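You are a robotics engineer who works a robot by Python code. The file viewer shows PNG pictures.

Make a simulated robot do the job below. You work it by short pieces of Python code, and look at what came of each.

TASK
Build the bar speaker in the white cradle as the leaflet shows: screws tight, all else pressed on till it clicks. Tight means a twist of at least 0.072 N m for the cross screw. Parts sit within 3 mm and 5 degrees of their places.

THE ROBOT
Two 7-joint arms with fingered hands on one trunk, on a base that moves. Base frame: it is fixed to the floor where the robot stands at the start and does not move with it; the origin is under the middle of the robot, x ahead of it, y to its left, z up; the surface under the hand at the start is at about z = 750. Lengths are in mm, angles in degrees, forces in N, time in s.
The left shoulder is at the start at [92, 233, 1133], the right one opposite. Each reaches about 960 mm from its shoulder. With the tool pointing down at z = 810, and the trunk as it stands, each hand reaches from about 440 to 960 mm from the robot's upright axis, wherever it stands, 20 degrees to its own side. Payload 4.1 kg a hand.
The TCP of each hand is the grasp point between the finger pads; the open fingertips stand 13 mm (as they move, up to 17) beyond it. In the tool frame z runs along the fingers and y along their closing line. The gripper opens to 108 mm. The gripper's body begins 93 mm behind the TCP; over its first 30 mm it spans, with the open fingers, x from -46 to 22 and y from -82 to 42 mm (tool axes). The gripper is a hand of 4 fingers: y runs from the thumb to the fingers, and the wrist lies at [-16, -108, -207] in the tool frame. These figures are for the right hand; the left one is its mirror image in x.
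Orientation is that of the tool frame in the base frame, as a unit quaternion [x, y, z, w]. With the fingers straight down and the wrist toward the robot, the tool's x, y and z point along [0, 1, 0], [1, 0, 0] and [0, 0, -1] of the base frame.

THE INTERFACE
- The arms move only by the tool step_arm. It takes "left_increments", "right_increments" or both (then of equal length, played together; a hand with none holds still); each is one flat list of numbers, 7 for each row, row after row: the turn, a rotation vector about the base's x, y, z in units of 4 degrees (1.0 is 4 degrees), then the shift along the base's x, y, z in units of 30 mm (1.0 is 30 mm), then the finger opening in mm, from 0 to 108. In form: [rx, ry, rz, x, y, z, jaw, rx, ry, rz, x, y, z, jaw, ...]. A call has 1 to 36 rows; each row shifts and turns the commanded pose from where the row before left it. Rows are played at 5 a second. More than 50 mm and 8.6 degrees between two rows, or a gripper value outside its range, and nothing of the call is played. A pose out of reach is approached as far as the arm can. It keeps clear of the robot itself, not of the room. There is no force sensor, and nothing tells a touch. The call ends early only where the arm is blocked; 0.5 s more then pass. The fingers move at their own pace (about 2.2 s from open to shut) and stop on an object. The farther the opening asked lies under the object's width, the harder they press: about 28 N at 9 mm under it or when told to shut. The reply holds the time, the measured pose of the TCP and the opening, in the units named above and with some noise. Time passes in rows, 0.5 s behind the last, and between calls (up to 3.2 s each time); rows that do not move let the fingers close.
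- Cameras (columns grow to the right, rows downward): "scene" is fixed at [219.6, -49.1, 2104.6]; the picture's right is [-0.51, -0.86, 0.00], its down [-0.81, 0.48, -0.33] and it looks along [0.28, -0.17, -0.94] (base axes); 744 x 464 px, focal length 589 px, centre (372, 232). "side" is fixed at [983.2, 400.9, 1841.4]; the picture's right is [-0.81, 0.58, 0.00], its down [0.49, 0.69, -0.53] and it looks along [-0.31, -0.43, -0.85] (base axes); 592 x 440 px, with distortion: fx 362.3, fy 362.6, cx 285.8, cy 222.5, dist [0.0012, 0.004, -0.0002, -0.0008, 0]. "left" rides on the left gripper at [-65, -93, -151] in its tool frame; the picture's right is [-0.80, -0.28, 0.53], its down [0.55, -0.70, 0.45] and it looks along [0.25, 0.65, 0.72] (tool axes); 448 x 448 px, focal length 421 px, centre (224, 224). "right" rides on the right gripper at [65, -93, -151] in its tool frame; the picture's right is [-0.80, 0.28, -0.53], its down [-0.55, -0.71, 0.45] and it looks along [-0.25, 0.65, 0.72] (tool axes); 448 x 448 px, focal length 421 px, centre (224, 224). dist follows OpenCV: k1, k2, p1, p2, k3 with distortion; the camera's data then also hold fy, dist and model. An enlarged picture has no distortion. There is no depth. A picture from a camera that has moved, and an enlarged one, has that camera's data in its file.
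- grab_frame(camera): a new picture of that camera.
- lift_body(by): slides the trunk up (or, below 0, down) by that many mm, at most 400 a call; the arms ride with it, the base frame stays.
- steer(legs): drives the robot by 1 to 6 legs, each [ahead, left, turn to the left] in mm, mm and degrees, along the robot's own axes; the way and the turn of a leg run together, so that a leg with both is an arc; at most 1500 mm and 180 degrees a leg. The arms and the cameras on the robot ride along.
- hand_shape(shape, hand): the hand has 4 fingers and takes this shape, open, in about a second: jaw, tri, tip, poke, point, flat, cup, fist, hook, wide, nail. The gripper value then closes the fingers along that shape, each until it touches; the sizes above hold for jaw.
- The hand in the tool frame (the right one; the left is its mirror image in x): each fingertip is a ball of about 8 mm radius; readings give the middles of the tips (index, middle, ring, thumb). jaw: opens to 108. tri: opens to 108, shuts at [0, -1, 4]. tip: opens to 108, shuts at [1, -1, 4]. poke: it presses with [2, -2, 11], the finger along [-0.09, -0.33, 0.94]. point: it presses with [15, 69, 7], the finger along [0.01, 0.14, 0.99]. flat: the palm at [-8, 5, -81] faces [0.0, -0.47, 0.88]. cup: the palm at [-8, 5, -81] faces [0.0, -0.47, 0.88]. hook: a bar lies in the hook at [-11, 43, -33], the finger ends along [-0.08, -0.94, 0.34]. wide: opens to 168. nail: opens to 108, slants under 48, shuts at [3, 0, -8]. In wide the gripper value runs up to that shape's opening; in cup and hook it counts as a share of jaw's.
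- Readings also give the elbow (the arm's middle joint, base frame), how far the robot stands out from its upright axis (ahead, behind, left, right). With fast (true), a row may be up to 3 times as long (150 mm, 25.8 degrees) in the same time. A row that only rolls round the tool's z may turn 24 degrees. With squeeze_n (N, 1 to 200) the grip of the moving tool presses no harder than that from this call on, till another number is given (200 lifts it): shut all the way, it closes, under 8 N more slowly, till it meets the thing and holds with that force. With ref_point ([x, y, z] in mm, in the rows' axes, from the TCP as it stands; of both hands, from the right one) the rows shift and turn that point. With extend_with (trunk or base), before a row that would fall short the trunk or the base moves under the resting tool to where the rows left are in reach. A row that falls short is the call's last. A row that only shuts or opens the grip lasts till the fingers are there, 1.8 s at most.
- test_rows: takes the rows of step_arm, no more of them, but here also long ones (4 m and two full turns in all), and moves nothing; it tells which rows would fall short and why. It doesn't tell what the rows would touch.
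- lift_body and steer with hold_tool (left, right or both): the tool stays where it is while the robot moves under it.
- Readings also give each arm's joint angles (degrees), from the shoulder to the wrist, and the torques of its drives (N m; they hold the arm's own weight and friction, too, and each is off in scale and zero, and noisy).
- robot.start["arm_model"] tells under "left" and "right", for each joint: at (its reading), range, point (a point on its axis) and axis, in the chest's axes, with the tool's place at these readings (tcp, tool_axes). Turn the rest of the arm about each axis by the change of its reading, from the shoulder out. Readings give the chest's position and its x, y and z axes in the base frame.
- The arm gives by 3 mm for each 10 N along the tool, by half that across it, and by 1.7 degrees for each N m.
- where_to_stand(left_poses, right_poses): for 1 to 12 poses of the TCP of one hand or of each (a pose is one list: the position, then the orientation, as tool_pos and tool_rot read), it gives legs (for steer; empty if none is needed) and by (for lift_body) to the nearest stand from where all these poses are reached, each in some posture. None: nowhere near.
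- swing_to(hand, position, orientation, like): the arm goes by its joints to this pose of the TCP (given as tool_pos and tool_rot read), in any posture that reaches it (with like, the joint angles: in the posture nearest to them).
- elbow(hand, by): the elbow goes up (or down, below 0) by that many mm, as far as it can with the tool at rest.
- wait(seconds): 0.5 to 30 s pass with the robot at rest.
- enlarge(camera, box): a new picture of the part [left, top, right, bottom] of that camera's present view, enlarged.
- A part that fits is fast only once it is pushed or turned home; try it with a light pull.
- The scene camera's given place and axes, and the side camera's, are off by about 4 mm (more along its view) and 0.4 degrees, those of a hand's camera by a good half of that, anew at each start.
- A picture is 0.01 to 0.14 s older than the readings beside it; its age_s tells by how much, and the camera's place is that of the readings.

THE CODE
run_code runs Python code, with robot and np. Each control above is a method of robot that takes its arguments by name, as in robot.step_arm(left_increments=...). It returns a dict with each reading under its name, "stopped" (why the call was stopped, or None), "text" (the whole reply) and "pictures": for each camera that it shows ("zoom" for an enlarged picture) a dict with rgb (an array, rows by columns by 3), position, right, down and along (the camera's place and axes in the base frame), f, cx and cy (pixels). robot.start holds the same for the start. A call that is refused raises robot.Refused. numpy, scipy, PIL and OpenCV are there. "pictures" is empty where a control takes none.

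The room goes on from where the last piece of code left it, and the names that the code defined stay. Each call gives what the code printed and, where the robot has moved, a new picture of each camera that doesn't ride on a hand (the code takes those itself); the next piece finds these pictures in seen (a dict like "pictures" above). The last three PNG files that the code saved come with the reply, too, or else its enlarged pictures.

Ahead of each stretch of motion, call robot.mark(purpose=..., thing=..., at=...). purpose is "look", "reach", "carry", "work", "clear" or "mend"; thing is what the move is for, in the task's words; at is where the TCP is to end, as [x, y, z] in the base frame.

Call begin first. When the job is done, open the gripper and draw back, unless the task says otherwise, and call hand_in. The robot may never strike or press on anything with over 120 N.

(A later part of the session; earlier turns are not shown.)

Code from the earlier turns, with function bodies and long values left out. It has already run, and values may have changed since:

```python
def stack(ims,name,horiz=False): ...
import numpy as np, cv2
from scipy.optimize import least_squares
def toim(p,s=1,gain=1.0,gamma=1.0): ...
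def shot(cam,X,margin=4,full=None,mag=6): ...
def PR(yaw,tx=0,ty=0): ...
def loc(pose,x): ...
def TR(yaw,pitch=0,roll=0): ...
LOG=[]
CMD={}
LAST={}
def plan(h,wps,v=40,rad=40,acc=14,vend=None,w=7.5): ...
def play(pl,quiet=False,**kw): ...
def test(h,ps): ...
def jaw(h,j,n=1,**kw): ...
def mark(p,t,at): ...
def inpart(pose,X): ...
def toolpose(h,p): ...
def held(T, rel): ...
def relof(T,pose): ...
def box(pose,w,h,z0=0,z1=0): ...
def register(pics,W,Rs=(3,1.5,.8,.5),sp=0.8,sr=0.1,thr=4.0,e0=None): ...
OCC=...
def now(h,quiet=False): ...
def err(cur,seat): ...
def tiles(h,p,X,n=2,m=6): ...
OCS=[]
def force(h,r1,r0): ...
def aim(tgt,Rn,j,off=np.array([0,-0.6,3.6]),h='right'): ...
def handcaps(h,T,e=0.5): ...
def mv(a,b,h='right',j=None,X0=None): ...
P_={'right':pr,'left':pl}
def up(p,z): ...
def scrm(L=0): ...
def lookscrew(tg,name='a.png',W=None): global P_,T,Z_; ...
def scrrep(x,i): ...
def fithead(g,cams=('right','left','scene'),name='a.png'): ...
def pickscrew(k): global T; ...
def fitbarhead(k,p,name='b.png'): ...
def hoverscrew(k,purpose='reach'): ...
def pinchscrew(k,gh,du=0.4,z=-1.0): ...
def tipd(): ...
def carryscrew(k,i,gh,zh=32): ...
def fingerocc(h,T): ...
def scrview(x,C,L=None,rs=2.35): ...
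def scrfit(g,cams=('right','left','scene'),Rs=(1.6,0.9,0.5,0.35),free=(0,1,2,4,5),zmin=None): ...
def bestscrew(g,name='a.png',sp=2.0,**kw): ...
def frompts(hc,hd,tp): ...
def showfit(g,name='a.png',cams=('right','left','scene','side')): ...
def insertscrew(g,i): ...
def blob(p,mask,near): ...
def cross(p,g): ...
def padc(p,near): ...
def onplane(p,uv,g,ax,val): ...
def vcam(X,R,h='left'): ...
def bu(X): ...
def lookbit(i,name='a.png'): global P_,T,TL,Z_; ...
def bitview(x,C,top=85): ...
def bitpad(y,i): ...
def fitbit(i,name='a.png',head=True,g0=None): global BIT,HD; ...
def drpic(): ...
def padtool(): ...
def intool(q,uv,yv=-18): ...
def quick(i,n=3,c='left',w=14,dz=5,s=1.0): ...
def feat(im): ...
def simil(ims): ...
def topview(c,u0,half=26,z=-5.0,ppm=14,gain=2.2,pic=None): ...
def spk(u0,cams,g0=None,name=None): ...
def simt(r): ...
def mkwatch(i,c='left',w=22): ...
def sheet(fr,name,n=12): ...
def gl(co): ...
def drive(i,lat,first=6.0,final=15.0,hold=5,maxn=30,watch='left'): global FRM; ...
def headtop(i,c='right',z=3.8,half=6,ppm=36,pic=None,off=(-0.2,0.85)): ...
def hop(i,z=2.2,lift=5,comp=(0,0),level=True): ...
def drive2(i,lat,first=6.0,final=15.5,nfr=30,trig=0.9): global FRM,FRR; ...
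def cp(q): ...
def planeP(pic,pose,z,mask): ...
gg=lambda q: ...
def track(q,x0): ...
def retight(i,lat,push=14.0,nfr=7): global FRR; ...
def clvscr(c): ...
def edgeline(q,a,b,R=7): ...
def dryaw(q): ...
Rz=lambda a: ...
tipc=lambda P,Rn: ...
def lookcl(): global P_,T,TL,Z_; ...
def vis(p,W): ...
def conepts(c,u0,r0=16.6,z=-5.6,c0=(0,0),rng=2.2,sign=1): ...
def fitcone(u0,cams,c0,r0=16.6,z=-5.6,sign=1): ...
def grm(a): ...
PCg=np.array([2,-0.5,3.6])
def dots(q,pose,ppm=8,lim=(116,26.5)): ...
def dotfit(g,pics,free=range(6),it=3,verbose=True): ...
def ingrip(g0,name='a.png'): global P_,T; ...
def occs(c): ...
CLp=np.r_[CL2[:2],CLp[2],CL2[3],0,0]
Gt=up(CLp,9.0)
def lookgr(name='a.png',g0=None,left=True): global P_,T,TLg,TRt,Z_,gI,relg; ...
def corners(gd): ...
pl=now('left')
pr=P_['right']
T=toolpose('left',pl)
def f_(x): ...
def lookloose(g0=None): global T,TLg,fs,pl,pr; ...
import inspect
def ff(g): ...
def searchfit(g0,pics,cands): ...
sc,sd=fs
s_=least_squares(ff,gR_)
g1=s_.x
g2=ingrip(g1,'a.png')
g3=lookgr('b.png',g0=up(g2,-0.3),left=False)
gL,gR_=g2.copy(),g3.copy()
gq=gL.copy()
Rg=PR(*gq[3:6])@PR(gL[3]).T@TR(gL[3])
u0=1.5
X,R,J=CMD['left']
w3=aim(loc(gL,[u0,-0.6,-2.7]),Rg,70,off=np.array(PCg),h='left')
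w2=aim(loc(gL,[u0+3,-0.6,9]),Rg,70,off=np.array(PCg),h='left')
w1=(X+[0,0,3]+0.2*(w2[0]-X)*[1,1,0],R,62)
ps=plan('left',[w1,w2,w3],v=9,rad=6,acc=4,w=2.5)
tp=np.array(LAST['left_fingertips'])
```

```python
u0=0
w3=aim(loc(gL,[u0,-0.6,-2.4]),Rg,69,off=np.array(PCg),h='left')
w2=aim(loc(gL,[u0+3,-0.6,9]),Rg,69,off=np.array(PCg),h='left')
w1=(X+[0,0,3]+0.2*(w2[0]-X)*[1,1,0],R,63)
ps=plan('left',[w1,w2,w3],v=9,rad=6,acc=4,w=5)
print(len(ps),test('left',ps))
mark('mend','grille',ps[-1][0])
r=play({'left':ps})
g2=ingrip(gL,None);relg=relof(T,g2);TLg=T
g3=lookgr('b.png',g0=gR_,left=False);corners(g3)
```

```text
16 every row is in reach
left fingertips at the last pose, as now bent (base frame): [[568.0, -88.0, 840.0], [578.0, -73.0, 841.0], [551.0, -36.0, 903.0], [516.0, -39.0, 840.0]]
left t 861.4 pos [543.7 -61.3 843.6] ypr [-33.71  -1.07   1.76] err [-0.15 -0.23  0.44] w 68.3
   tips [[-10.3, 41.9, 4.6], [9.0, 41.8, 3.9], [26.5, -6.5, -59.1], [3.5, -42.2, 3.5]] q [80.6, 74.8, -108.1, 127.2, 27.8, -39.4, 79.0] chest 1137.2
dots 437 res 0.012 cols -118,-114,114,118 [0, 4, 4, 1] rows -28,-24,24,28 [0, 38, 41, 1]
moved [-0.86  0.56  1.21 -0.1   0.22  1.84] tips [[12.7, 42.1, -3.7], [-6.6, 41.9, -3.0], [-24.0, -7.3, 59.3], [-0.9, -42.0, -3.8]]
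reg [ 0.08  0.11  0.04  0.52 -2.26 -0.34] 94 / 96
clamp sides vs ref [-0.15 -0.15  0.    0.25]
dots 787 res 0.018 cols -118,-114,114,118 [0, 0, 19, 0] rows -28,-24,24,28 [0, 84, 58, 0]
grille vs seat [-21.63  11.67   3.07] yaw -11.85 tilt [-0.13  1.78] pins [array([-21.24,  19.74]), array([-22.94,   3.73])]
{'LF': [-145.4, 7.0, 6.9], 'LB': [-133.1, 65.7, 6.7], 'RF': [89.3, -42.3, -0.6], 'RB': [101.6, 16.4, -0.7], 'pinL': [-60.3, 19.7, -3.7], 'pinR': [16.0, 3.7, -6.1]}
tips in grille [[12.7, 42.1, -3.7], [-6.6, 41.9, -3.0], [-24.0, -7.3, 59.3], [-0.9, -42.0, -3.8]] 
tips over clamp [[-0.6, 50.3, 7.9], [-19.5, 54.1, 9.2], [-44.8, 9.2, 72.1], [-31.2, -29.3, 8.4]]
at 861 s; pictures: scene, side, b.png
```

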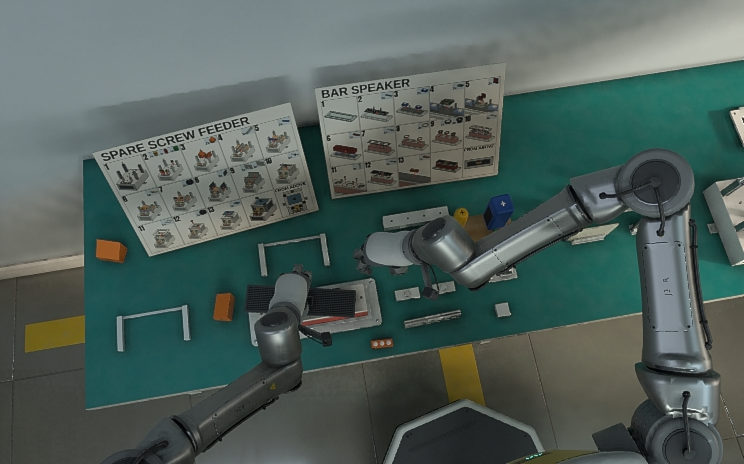

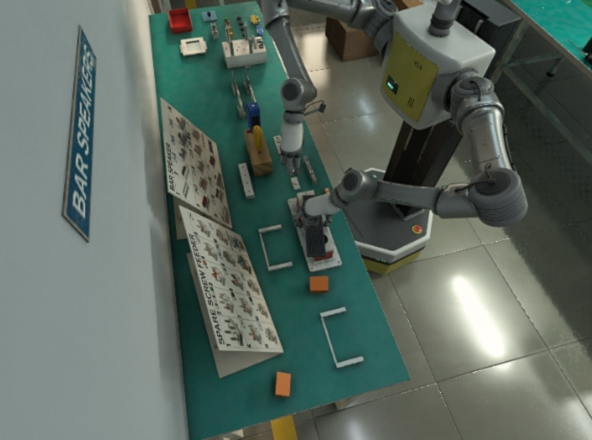

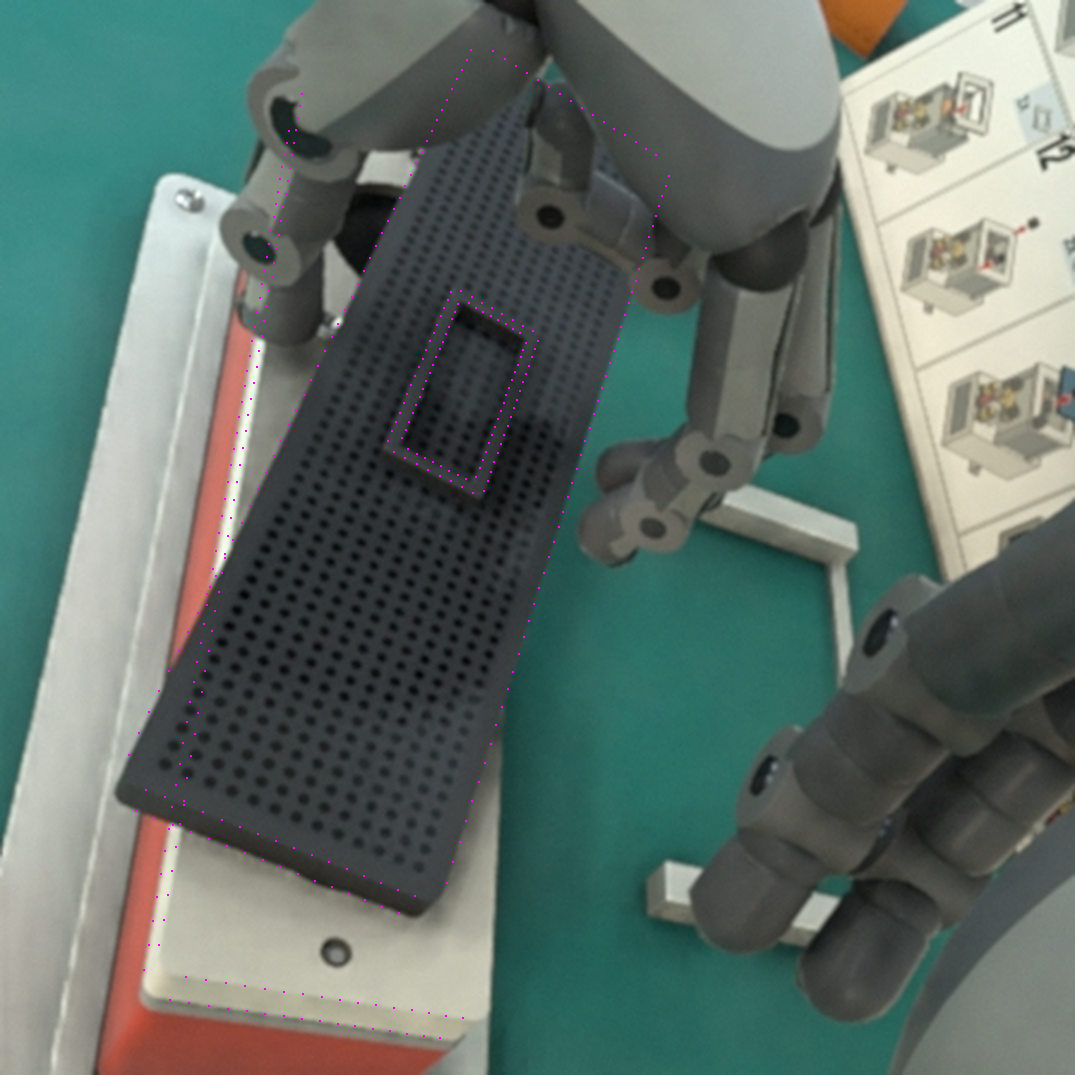

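```python
gL,gR_=g2.copy(),g3.copy()
mark('mend','grille',CMD['left'][0])
r=jaw('left',46,1,squeeze_n=10)
g2=ingrip(gL,None);relg=relof(T,g2);TLg=T
g3=lookgr('b.png',g0=gR_,left=False);corners(g3)
```

```text
left t 862.7 pos [543.8 -61.1 843.7] ypr [-33.56  -1.13   1.86] err [-0.05 -0.03  0.54] w 51.7
   tips [[-8.4, 33.9, 4.5], [9.1, 34.5, 4.3], [26.8, -7.0, -65.5], [3.1, -32.3, 2.4]] q [80.6, 74.9, -108.0, 127.2, 27.8, -39.4, 79.0] chest 1137.2
dots 440 res 0.012 cols -118,-114,114,118 [0, 5, 4, 1] rows -28,-24,24,28 [0, 37, 34, 1]
moved [ 0.18  0.72  0.01 -0.31  0.17  1.83] tips [[10.3, 33.4, -3.5], [-7.2, 33.8, -3.3], [-24.5, -8.9, 65.8], [-0.6, -32.9, -2.5]]
reg [-0.03  0.04 -0.    0.48 -1.86 -0.99] 72 / 95
clamp sides vs ref [-0.14 -0.15  0.    0.21]
dots 783 res 0.018 cols -118,-114,114,118 [0, 0, 21, 0] rows -28,-24,24,28 [0, 74, 59, 1]
grille vs seat [-21.62  12.5    2.13] yaw -12.21 tilt [-0.07  1.71] pins [array([-21.16,  20.82]), array([-22.96,   4.33])]
{'LF': [-145.5, 8.6, 5.8], 'LB': [-132.8, 67.2, 5.7], 'RF': [89.0, -42.2, -1.4], 'RB': [101.7, 16.5, -1.5], 'pinL': [-60.2, 20.8, -4.7], 'pinR': [16.0, 4.3, -7.0]}
tips in grille [[10.3, 33.4, -3.5], [-7.2, 33.8, -3.3], [-24.5, -8.9, 65.8], [-0.6, -32.9, -2.5]] 
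tips over clamp [[-4.6, 42.9, 7.3], [-21.6, 47.1, 8.0], [-45.6, 8.6, 77.6], [-29.3, -19.6, 8.7]]
at 863 s; pictures: scene, side, b.png
```

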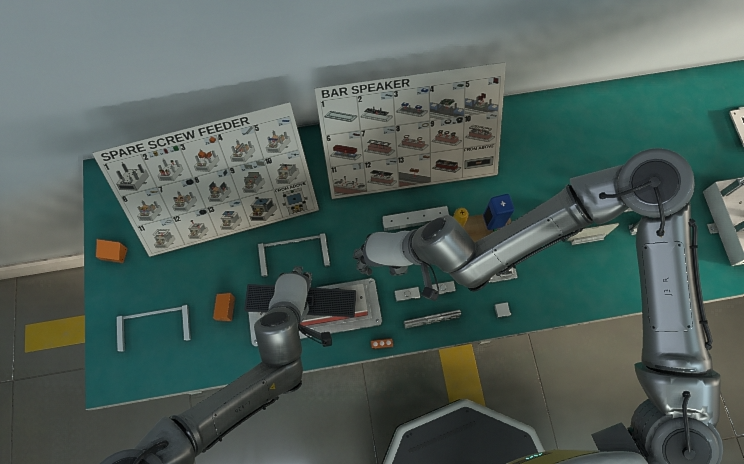

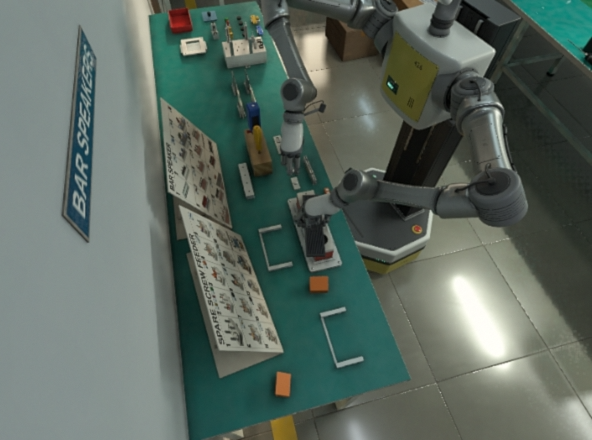

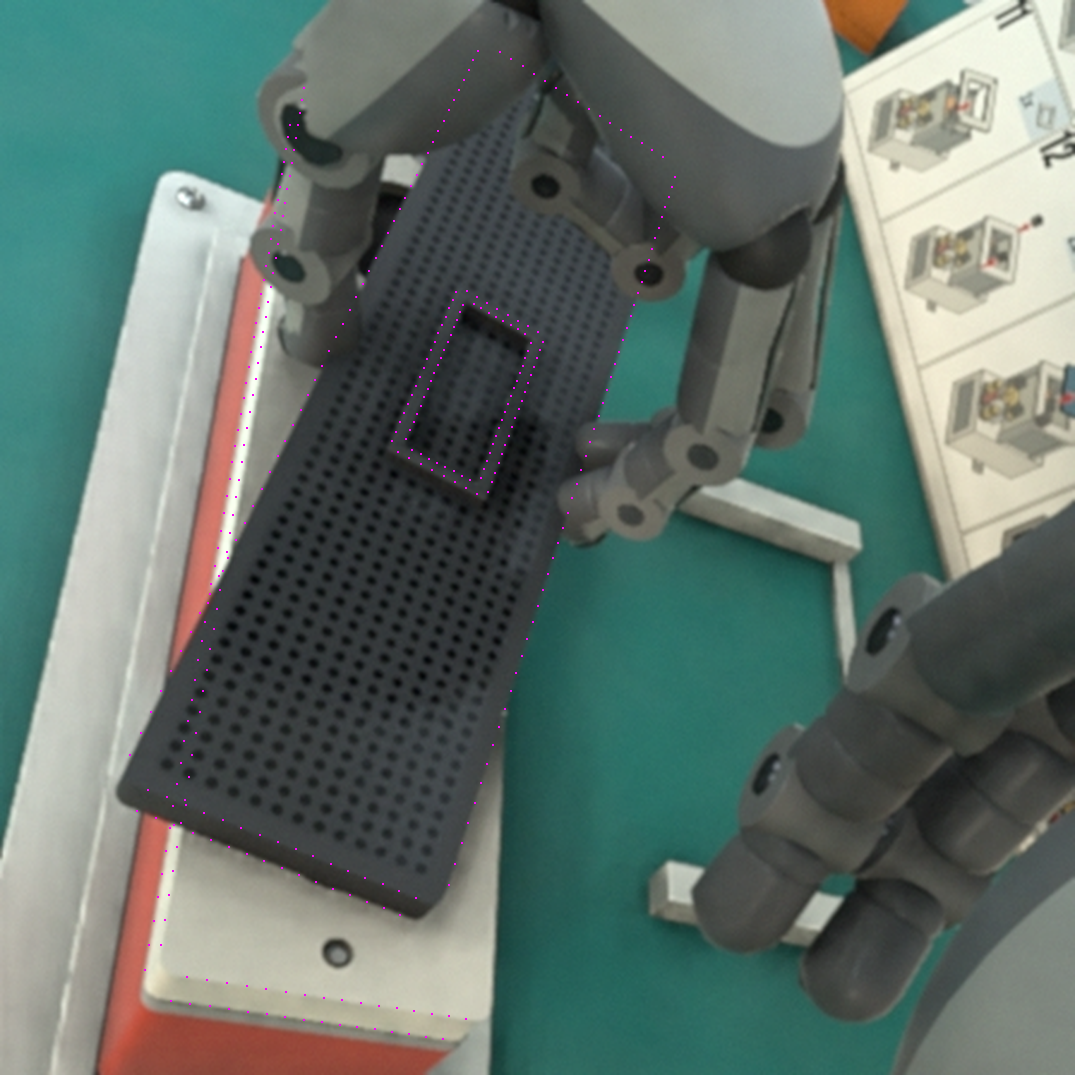

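```python
gL,gR_=g2.copy(),g3.copy()
r=jaw('left',51,1,squeeze_n=10)
g2=ingrip(gL,None);relg=relof(T,g2);TLg=T
g3=lookgr('b.png',g0=gR_,left=False);corners(g3)
pr=P_['right'];q1=shot('right',box(np.r_[loc(g3,[0,-33,-3]),g3[3:]],50,40,-15,15),full=pr);q2=shot('right',box(np.r_[loc(g3,[0,33,-3]),g3[3:]],50,40,-15,15),full=pr)
stack([toim(q1,1.6,1.8),toim(q2,1.6,1.8)],'a.png',True)
```

```text
left t 863.4 pos [543.8 -61.2 843.8] ypr [-33.56  -1.13   1.86] err [-0.05 -0.13  0.64] w 53.0
   tips [[-8.4, 33.9, 4.5], [9.1, 34.5, 4.3], [26.8, -7.0, -65.5], [2.6, -34.2, 3.1]] q [80.6, 74.9, -108.0, 127.3, 27.8, -39.4, 79.0] chest 1137.2
dots 436 res 0.012 cols -118,-114,114,118 [0, 5, 4, 1] rows -28,-24,24,28 [0, 38, 36, 1]
moved [-0.07 -0.33 -0.06 -0.24  0.22  1.83] tips [[10.3, 33.8, -3.4], [-7.2, 34.1, -3.2], [-24.4, -8.6, 66.0], [0.1, -34.5, -3.0]]
reg [ 0.03  0.1   0.05  0.59 -2.06 -0.68] 89 / 101
clamp sides vs ref [-0.15 -0.17  0.    0.26]
dots 770 res 0.017 cols -118,-114,114,118 [0, 0, 19, 0] rows -28,-24,24,28 [0, 80, 57, 0]
grille vs seat [-21.52  12.09   2.6 ] yaw -12.4 tilt [-0.09  1.74] pins [array([-21.05,  20.54]), array([-22.9,   3.8])]
{'LF': [-145.4, 8.6, 6.3], 'LB': [-132.5, 67.2, 6.2], 'RF': [88.9, -42.9, -1.0], 'RB': [101.8, 15.7, -1.1], 'pinL': [-60.1, 20.5, -4.2], 'pinR': [16.0, 3.8, -6.6]}
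tips in grille [[10.3, 33.8, -3.4], [-7.2, 34.1, -3.2], [-24.4, -8.6, 66.0], [0.1, -34.5, -3.0]] 
tips over clamp [[-4.4, 42.9, 7.8], [-21.4, 47.0, 8.6], [-45.2, 8.6, 78.3], [-28.9, -21.6, 8.6]]
at 863 s; pictures: scene, side, b.png, a.png
```

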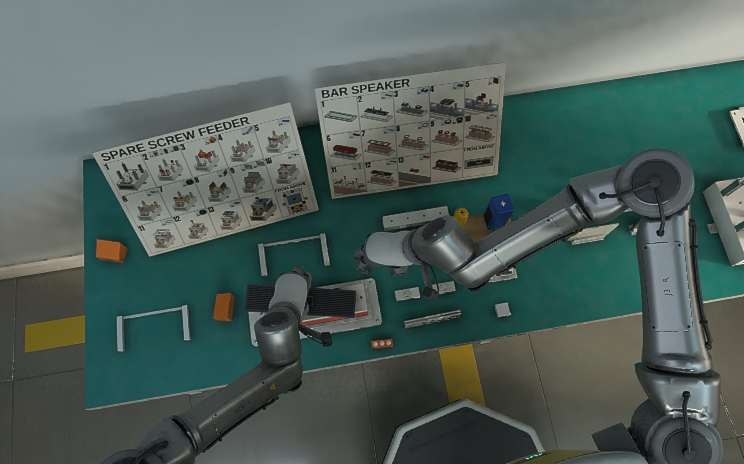

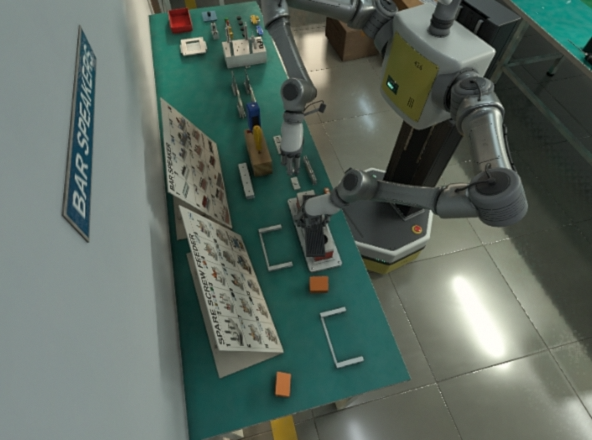

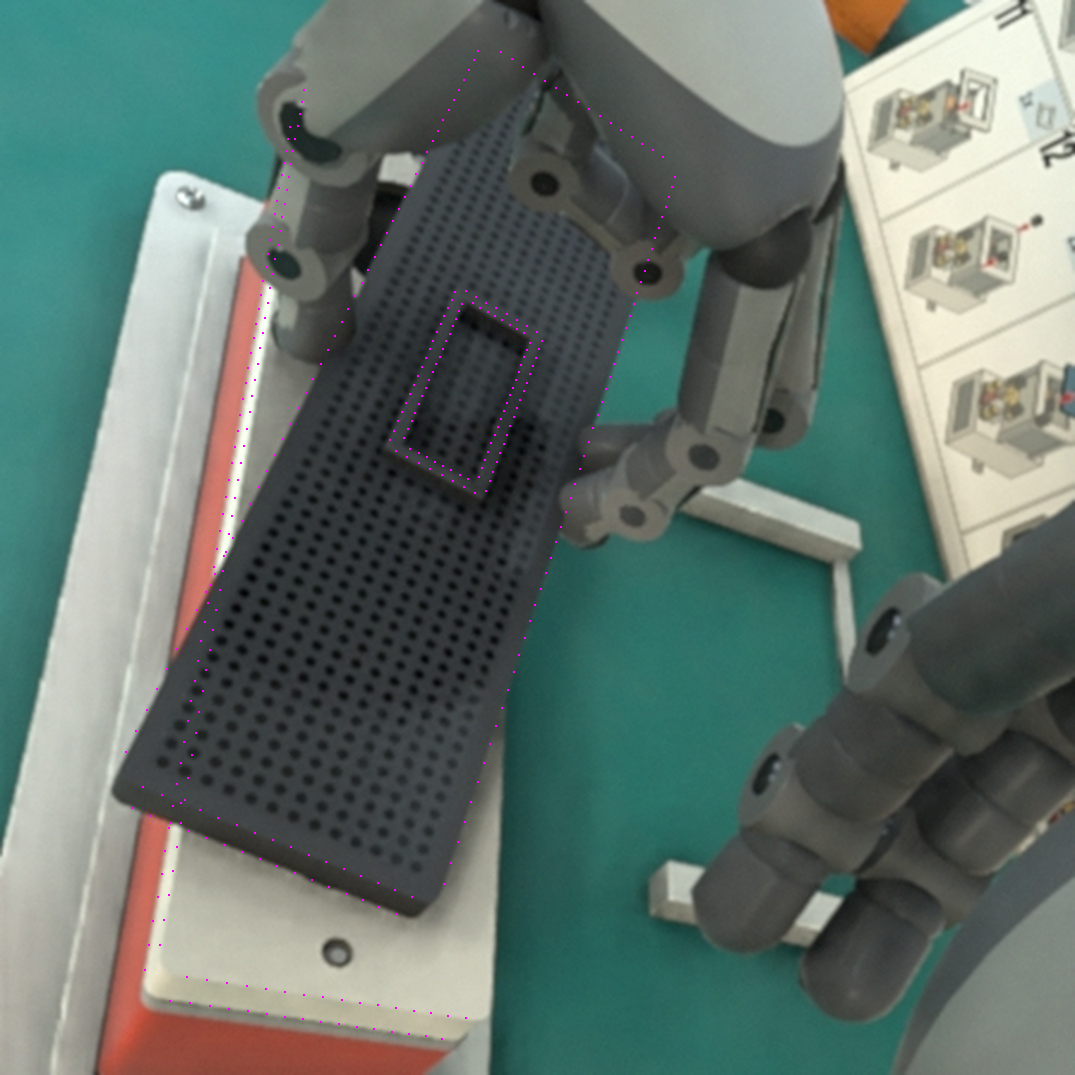

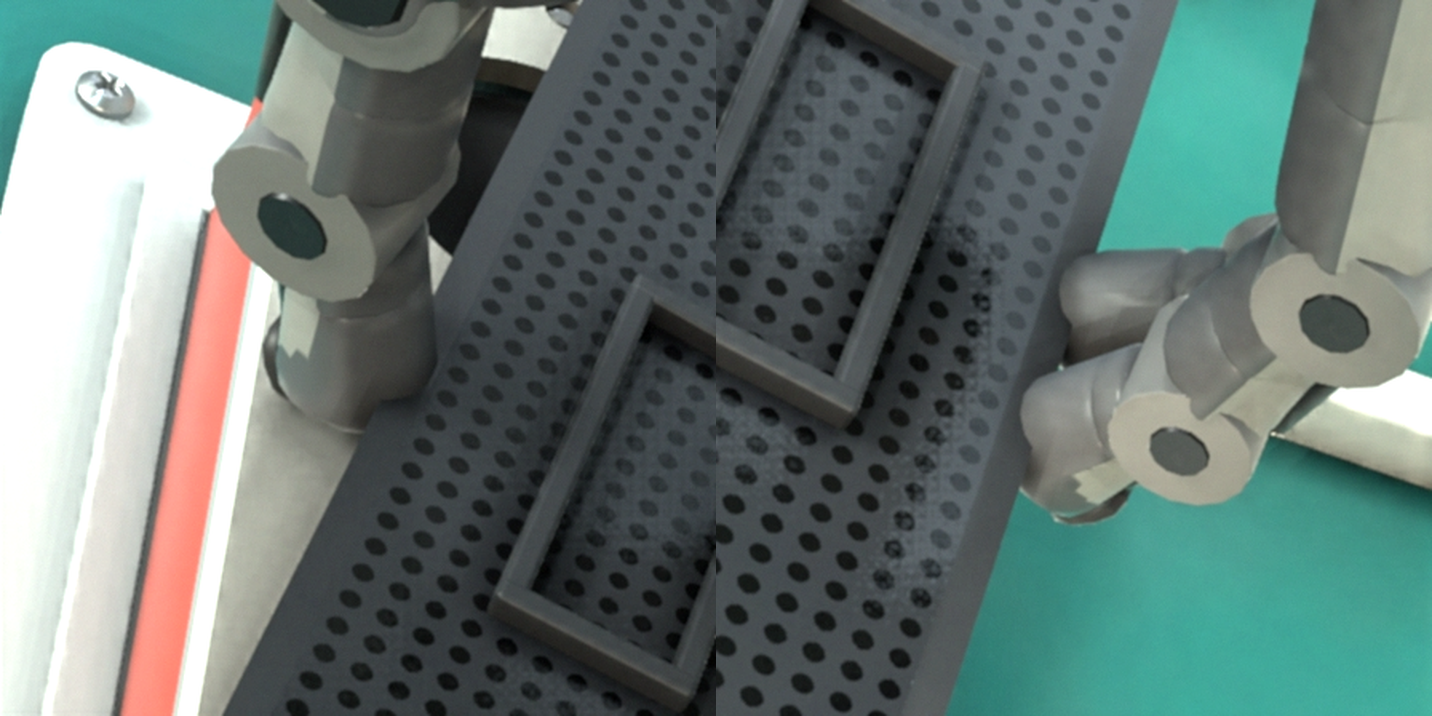

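```python
gL,gR_=g2.copy(),g3.copy()
X,R,J=CMD['left']
ps=plan('left',[(X+[0,0,11],R,J)],v=4,rad=3,acc=2);print(len(ps),test('left',ps))
mark('mend','grille',ps[-1][0])
r=play({'left':ps})
def regr(ps_=(-4,-2,0,2,4),name='b.png'):
    global T,TLg,relg,g2,g3
    p=now('left',True);T=toolpose('left',p);g0=held(T,relg);z=tiles('left',p,box(g0,245,66,-9,5),3);OCS[:]=handcaps('left',T,1);OCC[:]=[]
    gb=searchfit(g0,z,[np.array([0,0,0,0,0,a]) for a in ps_]);OCS[:]=[]
    g2=ingrip(gb,None);print('in grip',err(g2,g0)[:4].round(2),(g2-g0)[4:].round(2));relg=relof(T,g2);TLg=T
    g3=lookgr(name,g0=up(g2,-0.3),left=False);corners(g3)
regr()
```

```text
4 every row is in reach
left fingertips at the last pose, as now bent (base frame): [[567.0, -87.0, 851.0], [577.0, -72.0, 852.0], [550.0, -36.0, 921.0], [517.0, -39.0, 851.0]]
left t 864.7 pos [543.7 -60.6 854.5] ypr [-33.56  -1.13   1.86] err [-0.15  0.47  0.34] w 51.7
   tips [[-8.4, 33.9, 4.5], [9.1, 34.5, 4.3], [26.3, -6.8, -67.7], [2.6, -34.2, 3.1]] q [82.1, 75.7, -108.1, 128.2, 29.7, -39.7, 78.1] chest 1137.2
[(876, [-34.3, 0.2, 1.8], np.float64(852.8)), (782, [-34.3, 0.2, -0.2], np.float64(852.8)), (738, [-34.3, 0.2, 3.8], np.float64(852.8)), (544, [-34.3, 0.2, -2.2], np.float64(852.8))]
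dots 432 res 0.012 cols -118,-114,114,118 [0, 4, 3, 1] rows -28,-24,24,28 [0, 35, 35, 1]
moved [ 0.13  0.16 -0.3  -0.28  0.22  1.35] tips [[9.9, 33.7, -3.2], [-7.6, 33.9, -2.8], [-23.5, -8.7, 68.7], [0.1, -34.6, -2.7]]
in grip [ 0.13  0.16 -0.3  -0.28] [ 0.01 -0.45]
reg [-0.04  0.05 -0.    0.55 -1.8  -0.96] 72 / 94
clamp sides vs ref [-0.14 -0.12  0.    0.22]
dots 789 res 0.018 cols -118,-114,114,118 [0, 0, 19, 0] rows -28,-24,24,28 [0, 85, 57, 0]
grille vs seat [-22.05  11.82  12.76] yaw -12.68 tilt [-0.01  1.24] pins [array([-21.41,  20.45]), array([-23.33,   3.33])]
{'LF': [-145.9, 8.9, 15.4], 'LB': [-132.7, 67.5, 15.3], 'RF': [88.2, -43.7, 10.2], 'RB': [101.4, 14.8, 10.2], 'pinL': [-60.4, 20.5, 5.6], 'pinR': [15.6, 3.3, 3.9]}
tips in grille [[9.9, 33.7, -3.2], [-7.6, 33.9, -2.8], [-23.5, -8.7, 68.7], [0.1, -34.6, -2.7]] 
tips over clamp [[-5.0, 42.5, 18.4], [-22.0, 46.6, 19.1], [-45.4, 8.2, 90.9], [-29.6, -22.0, 19.1]]
at 865 s; pictures: scene, side, b.png
```

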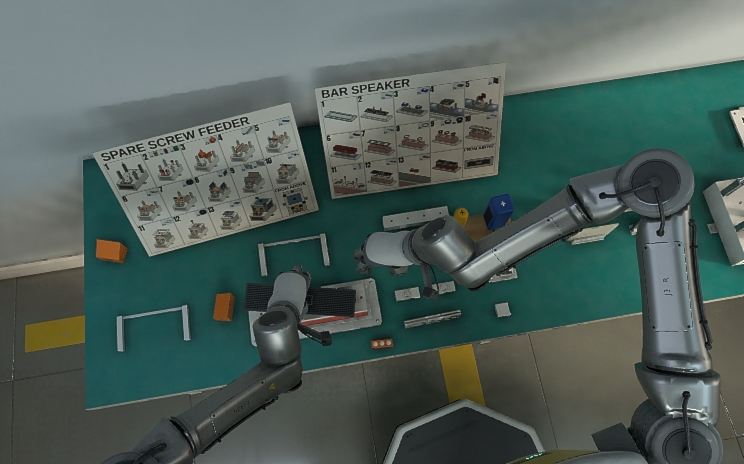

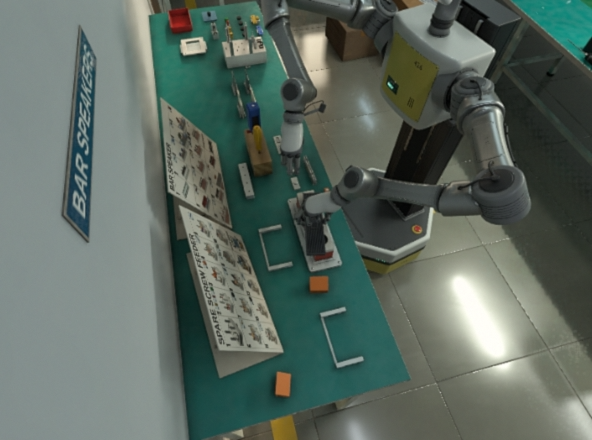

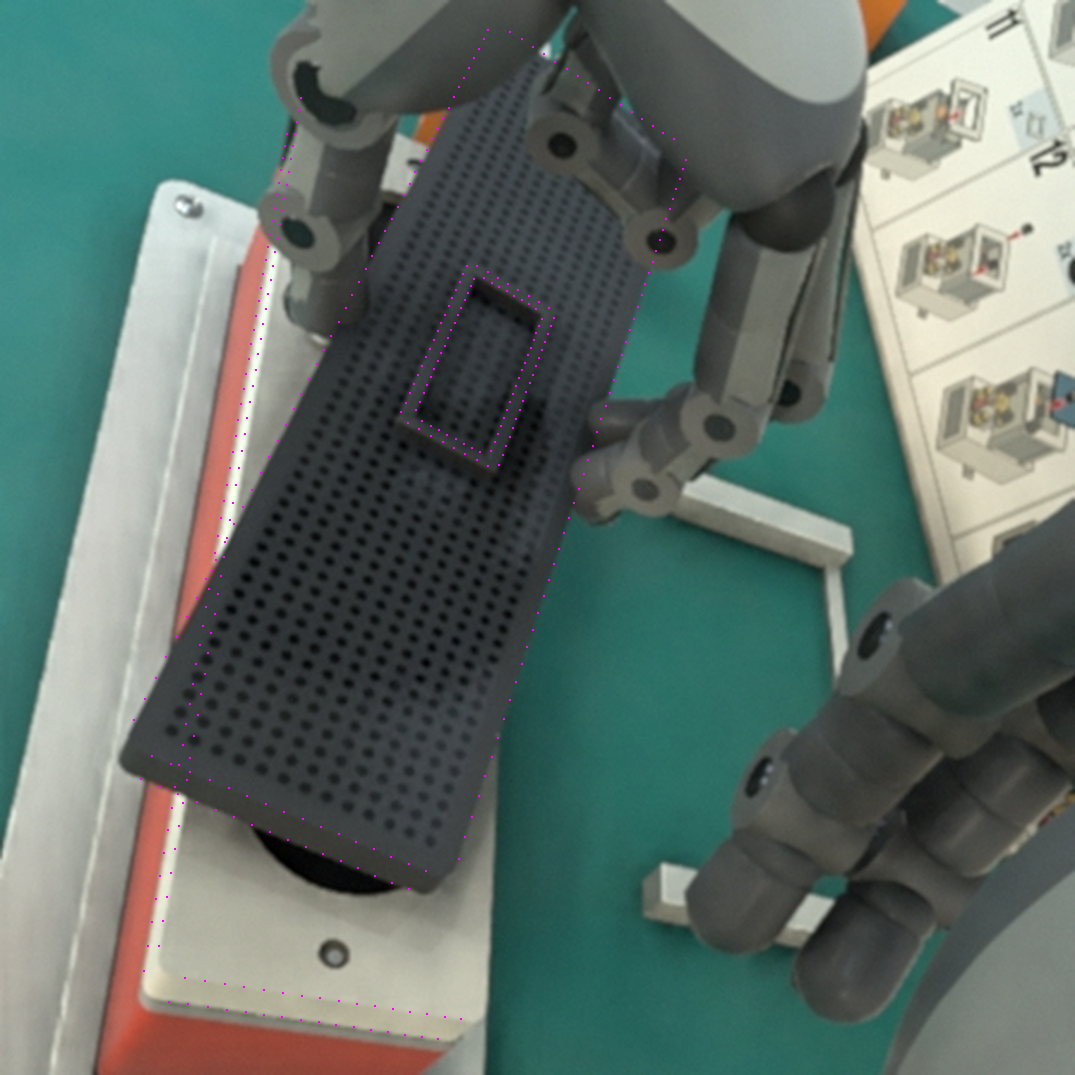

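```python
src=inspect.getsource(lookgr).replace("e0=bestshift(pics,Wr,rng=3.6,st=0.6)","e0=(E0R if E0R is not None else bestshift(pics,Wr,rng=3.6,st=0.6))")
E0R=np.array([0.06,0.11,0.06,0.5,-2.2,-0.45]);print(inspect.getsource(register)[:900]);exec(src)
g3=lookgr(None,g0=up(g2,-0.3),left=False)
g_a=g3.copy();X0=TLg[0]+(g3[:3]-g2[:3])
b1=up(Gt,11.5);b1[:2]+=0.25*(g_a[:2]-Gt[:2]);b1[3]+=0.2*(g_a[3]-Gt[3])
ps=plan('left',[mv(g_a,b1,'left',X0=X0),mv(g_a,up(Gt,9),'left',X0=X0)],v=6,rad=4,acc=2.5,w=2.5);print(len(ps),test('left',ps))
mark('mend','grille',ps[-1][0])
r=play({'left':ps})
regr()
```

```text
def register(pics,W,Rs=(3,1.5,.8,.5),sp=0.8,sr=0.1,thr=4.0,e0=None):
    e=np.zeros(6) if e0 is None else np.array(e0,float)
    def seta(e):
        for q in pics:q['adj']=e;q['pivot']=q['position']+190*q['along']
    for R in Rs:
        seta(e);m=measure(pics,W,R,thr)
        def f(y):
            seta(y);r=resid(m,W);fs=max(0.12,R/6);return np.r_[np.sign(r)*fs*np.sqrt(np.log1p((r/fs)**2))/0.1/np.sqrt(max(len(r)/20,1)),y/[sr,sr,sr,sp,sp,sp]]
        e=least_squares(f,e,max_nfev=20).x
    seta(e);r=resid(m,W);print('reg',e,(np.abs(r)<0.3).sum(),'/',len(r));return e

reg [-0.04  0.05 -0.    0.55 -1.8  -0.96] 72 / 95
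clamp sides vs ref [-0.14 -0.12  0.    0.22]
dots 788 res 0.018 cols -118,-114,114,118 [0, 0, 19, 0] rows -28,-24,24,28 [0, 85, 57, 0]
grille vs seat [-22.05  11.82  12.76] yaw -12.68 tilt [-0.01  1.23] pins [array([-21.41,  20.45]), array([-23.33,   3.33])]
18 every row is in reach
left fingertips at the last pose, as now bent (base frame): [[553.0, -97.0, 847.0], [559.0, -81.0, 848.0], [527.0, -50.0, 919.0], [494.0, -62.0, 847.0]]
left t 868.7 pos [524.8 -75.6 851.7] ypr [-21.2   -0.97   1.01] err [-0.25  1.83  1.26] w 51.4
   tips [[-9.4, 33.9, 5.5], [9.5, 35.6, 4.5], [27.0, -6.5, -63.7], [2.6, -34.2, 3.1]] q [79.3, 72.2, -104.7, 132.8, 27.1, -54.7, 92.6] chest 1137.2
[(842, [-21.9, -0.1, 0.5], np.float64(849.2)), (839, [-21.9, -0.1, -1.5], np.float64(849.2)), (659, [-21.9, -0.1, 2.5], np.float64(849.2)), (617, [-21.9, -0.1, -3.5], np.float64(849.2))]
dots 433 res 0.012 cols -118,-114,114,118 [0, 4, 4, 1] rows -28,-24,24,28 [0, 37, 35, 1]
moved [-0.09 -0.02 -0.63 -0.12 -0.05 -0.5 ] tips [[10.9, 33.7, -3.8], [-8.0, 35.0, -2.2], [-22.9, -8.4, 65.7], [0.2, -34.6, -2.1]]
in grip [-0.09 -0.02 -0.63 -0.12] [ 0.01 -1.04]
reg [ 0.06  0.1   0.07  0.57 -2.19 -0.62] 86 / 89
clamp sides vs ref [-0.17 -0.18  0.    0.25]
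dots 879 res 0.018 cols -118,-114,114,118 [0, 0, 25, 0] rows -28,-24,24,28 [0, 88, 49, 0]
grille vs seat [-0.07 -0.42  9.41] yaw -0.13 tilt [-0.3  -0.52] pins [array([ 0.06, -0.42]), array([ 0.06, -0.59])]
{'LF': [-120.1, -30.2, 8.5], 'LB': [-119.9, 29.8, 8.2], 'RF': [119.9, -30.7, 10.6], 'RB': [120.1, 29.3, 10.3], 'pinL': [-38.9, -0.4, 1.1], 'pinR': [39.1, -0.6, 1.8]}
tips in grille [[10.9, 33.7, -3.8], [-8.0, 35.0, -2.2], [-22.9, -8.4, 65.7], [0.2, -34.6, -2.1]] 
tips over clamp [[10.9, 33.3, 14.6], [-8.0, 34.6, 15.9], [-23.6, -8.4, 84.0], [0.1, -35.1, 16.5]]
at 869 s; pictures: scene, side, b.png
```

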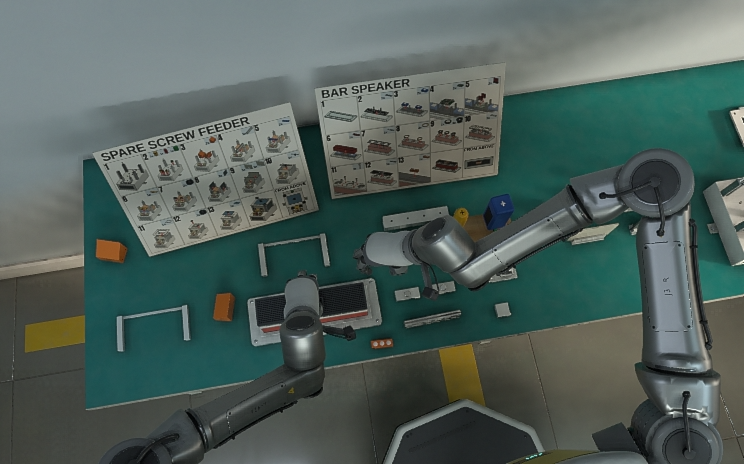

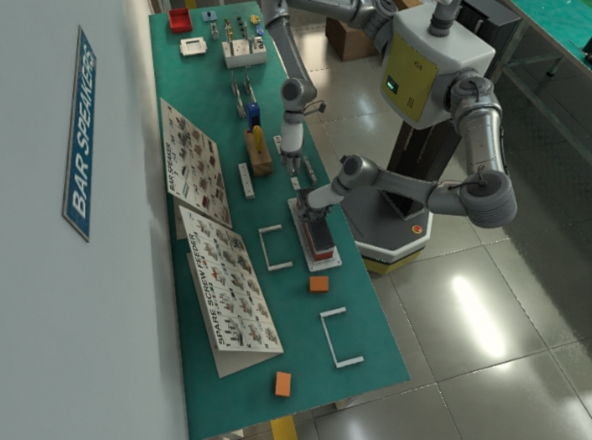

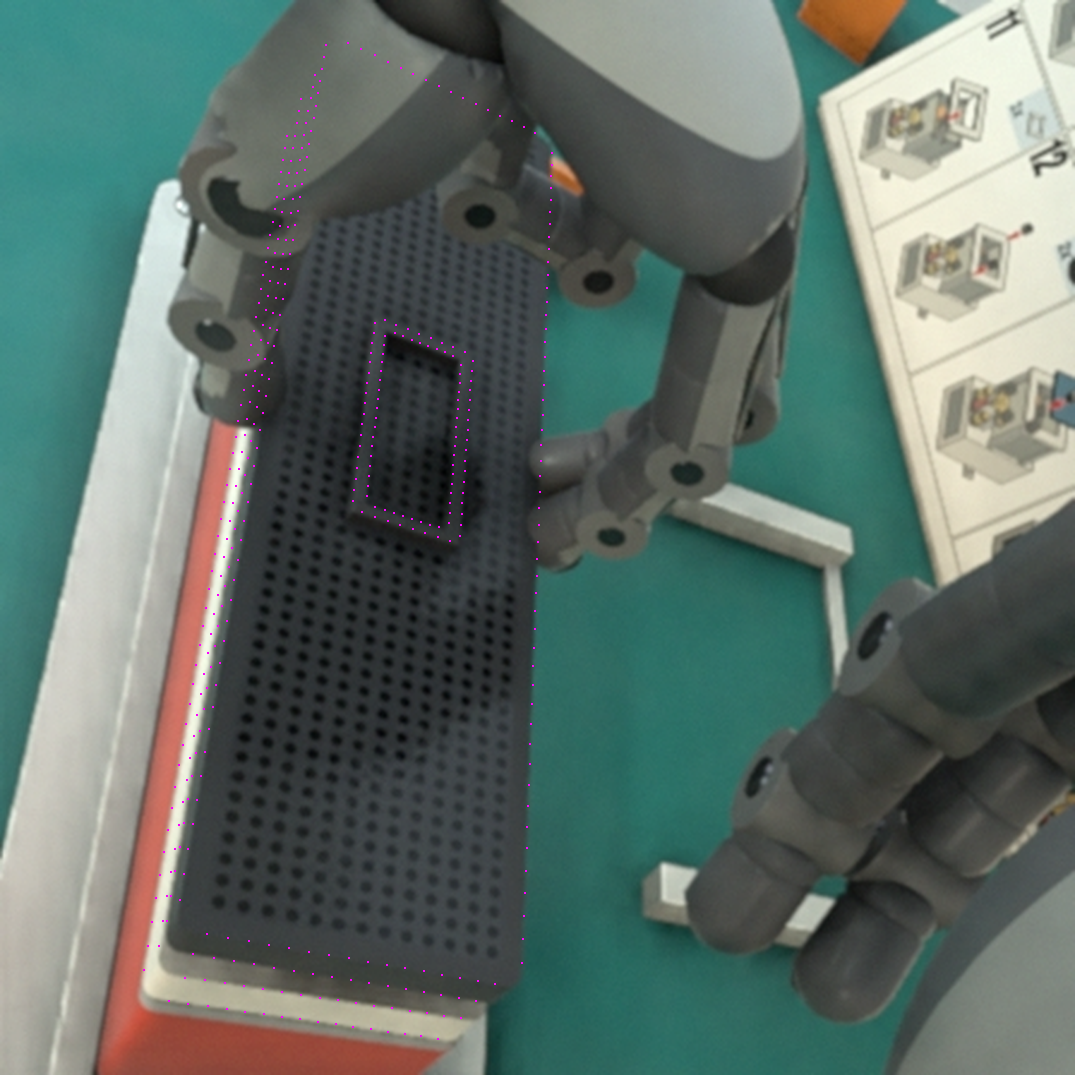

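```python
g_a=g3.copy();X0=TLg[0]+(g3[:3]-g2[:3])
tg=Gt.copy();tg[:3]=loc(Gt,[-0.1,-0.1,0]);tg[3]+=0.1
ps=plan('left',[mv(g_a,up(tg,6),'left',X0=X0),mv(g_a,up(tg,1.0),'left',X0=X0)],v=2.5,rad=2,acc=1.5,w=2.5);print(len(ps),test('left',ps))
mark('mend','grille',ps[-1][0]);r0=LAST.copy()
r=play({'left':ps});print(force('left',r,r0))
regr((-2,0,2))
```

```text
5 every row is in reach
left fingertips at the last pose, as now bent (base frame): [[553.0, -97.0, 838.0], [561.0, -81.0, 838.0], [526.0, -50.0, 907.0], [494.0, -62.0, 839.0]]
left t 869.9 pos [525.5 -77.6 843. ] ypr [-20.95  -1.45   1.5 ] err [ 0.14 -0.06  0.99] w 51.4
   tips [[-9.4, 33.9, 5.5], [9.5, 35.6, 4.5], [27.0, -6.5, -63.7], [2.6, -34.2, 3.1]] q [77.9, 71.6, -104.7, 132.1, 25.1, -55.0, 93.3] chest 1137.2
[ 0.63  2.14 -1.52]
[(838, [-22.0, 0.4, -0.1], np.float64(840.2)), (739, [-22.0, 0.4, 1.9], np.float64(840.2)), (726, [-22.0, 0.4, -2.1], np.float64(840.2))]
dots 416 res 0.012 cols -118,-114,114,118 [0, 4, 4, 1] rows -28,-24,24,28 [0, 33, 34, 1]
moved [ 0.   -0.02 -0.01 -0.    0.38 -0.01] tips [[10.9, 33.7, -3.7], [-8.0, 35.1, -2.2], [-23.1, -8.3, 65.7], [0.3, -34.6, -2.0]]
in grip [ 0.   -0.02 -0.01 -0.  ] [0.01 0.12]
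reg [ 0.06  0.11  0.08  0.57 -2.2  -0.61] 84 / 85
clamp sides vs ref [-0.15 -0.19  0.    0.26]
dots 862 res 0.019 cols -118,-114,114,118 [0, 0, 25, 0] rows -28,-24,24,28 [0, 84, 47, 0]
grille vs seat [-0.24  0.52  1.12] yaw -0.14 tilt [ 0.17 -0.03] pins [array([-0.24,  0.65]), array([-0.24,  0.47])]
{'LF': [-120.3, -29.2, 1.0], 'LB': [-120.2, 30.8, 1.2], 'RF': [119.7, -29.7, 1.1], 'RB': [119.8, 30.3, 1.3], 'pinL': [-39.2, 0.7, -6.9], 'pinR': [38.8, 0.5, -6.9]}
tips in grille [[10.9, 33.7, -3.7], [-8.0, 35.1, -2.2], [-23.1, -8.3, 65.7], [0.3, -34.6, -2.0]] 
tips over clamp [[10.7, 34.2, 6.5], [-8.2, 35.6, 8.0], [-23.4, -8.0, 75.8], [-0.1, -34.1, 8.0]]
at 870 s; pictures: scene, side, b.png
```

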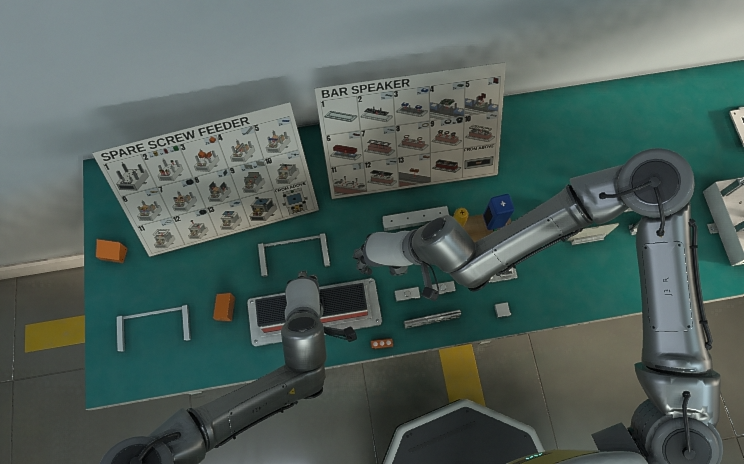

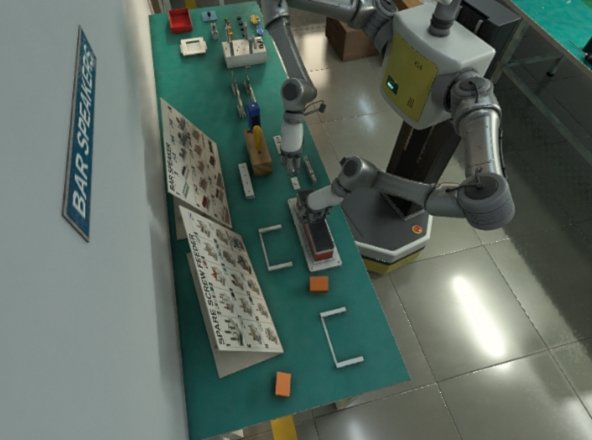

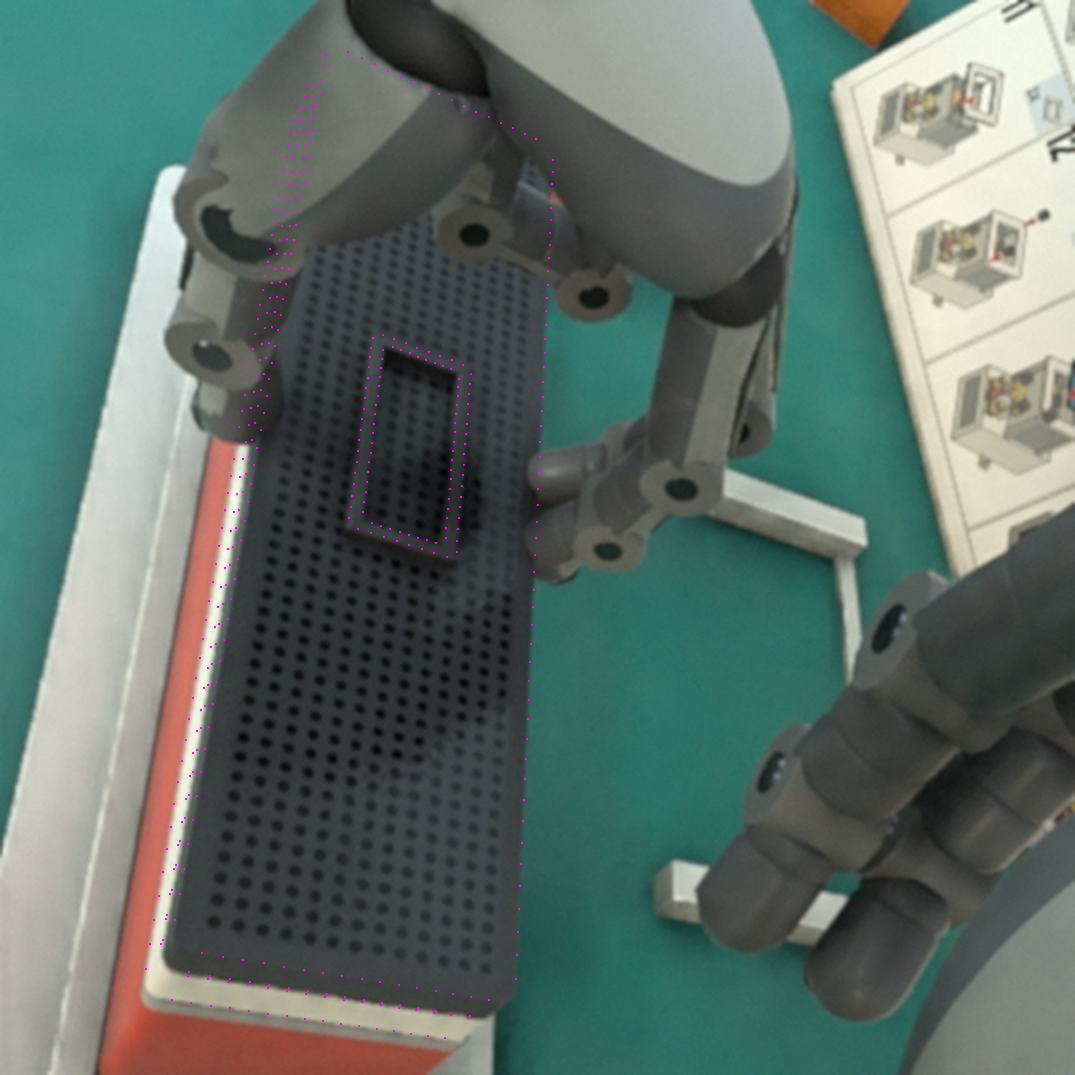

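```python
X,R,J=CMD['left'];gL,gR_=g2.copy(),g3.copy()
mark('clear','grille',X)
r=play({'left':[(X,R,55),(X,R,59),(X,R,66),(X,R,66)]})
g2=ingrip(gL,None);relg=relof(T,g2);TLg=T
g3=lookgr('b.png',g0=up(Gt,0.5),left=False);corners(g3)
pr=P_['right'];q1=shot('right',box(np.r_[loc(g3,[120,0,-9]),g3[3:]],30,80,-15,15),full=pr)
toim(q1,1.8,1.8).save('a.png')
```

```text
left t 871.5 pos [525.3 -77.3 842.9] ypr [-20.95  -1.45   1.5 ] err [-0.06  0.24  0.89] w 68.3
   tips [[-10.4, 39.9, 5.2], [9.5, 39.9, 4.3], [27.3, -8.1, -60.8], [3.3, -41.1, 2.9]] q [77.8, 71.6, -104.7, 132.2, 25.0, -55.0, 93.3] chest 1137.2
dots 416 res 0.014 cols -118,-114,114,118 [0, 3, 3, 1] rows -28,-24,24,28 [0, 37, 41, 1]
moved [-0.22 -0.27 -0.74 -0.07  0.09 -0.02] tips [[11.8, 39.8, -2.4], [-8.1, 39.3, -1.0], [-23.4, -10.3, 63.5], [-0.2, -41.5, -1.4]]
reg [ 0.06  0.11  0.08  0.61 -2.14 -0.62] 77 / 79
clamp sides vs ref [-0.18  0.2   0.    0.03]
dots 886 res 0.019 cols -118,-114,114,118 [0, 0, 24, 0] rows -28,-24,24,28 [0, 87, 49, 0]
grille vs seat [-0.46  0.28  0.33] yaw -0.2 tilt [-0.12 -0.01] pins [array([-0.45,  0.38]), array([-0.45,  0.11])]
{'LF': [-120.6, -29.3, 0.4], 'LB': [-120.4, 30.7, 0.2], 'RF': [119.4, -30.2, 0.4], 'RB': [119.6, 29.8, 0.3], 'pinL': [-39.5, 0.4, -7.7], 'pinR': [38.5, 0.1, -7.7]}
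tips in grille [[11.8, 39.8, -2.4], [-8.1, 39.3, -1.0], [-23.4, -10.3, 63.5], [-0.2, -41.5, -1.4]] 
tips over clamp [[11.4, 40.0, 6.8], [-8.4, 39.6, 8.2], [-23.9, -9.8, 72.8], [-0.8, -41.3, 8.0]]
at 872 s; pictures: scene, side, b.png, a.png
```

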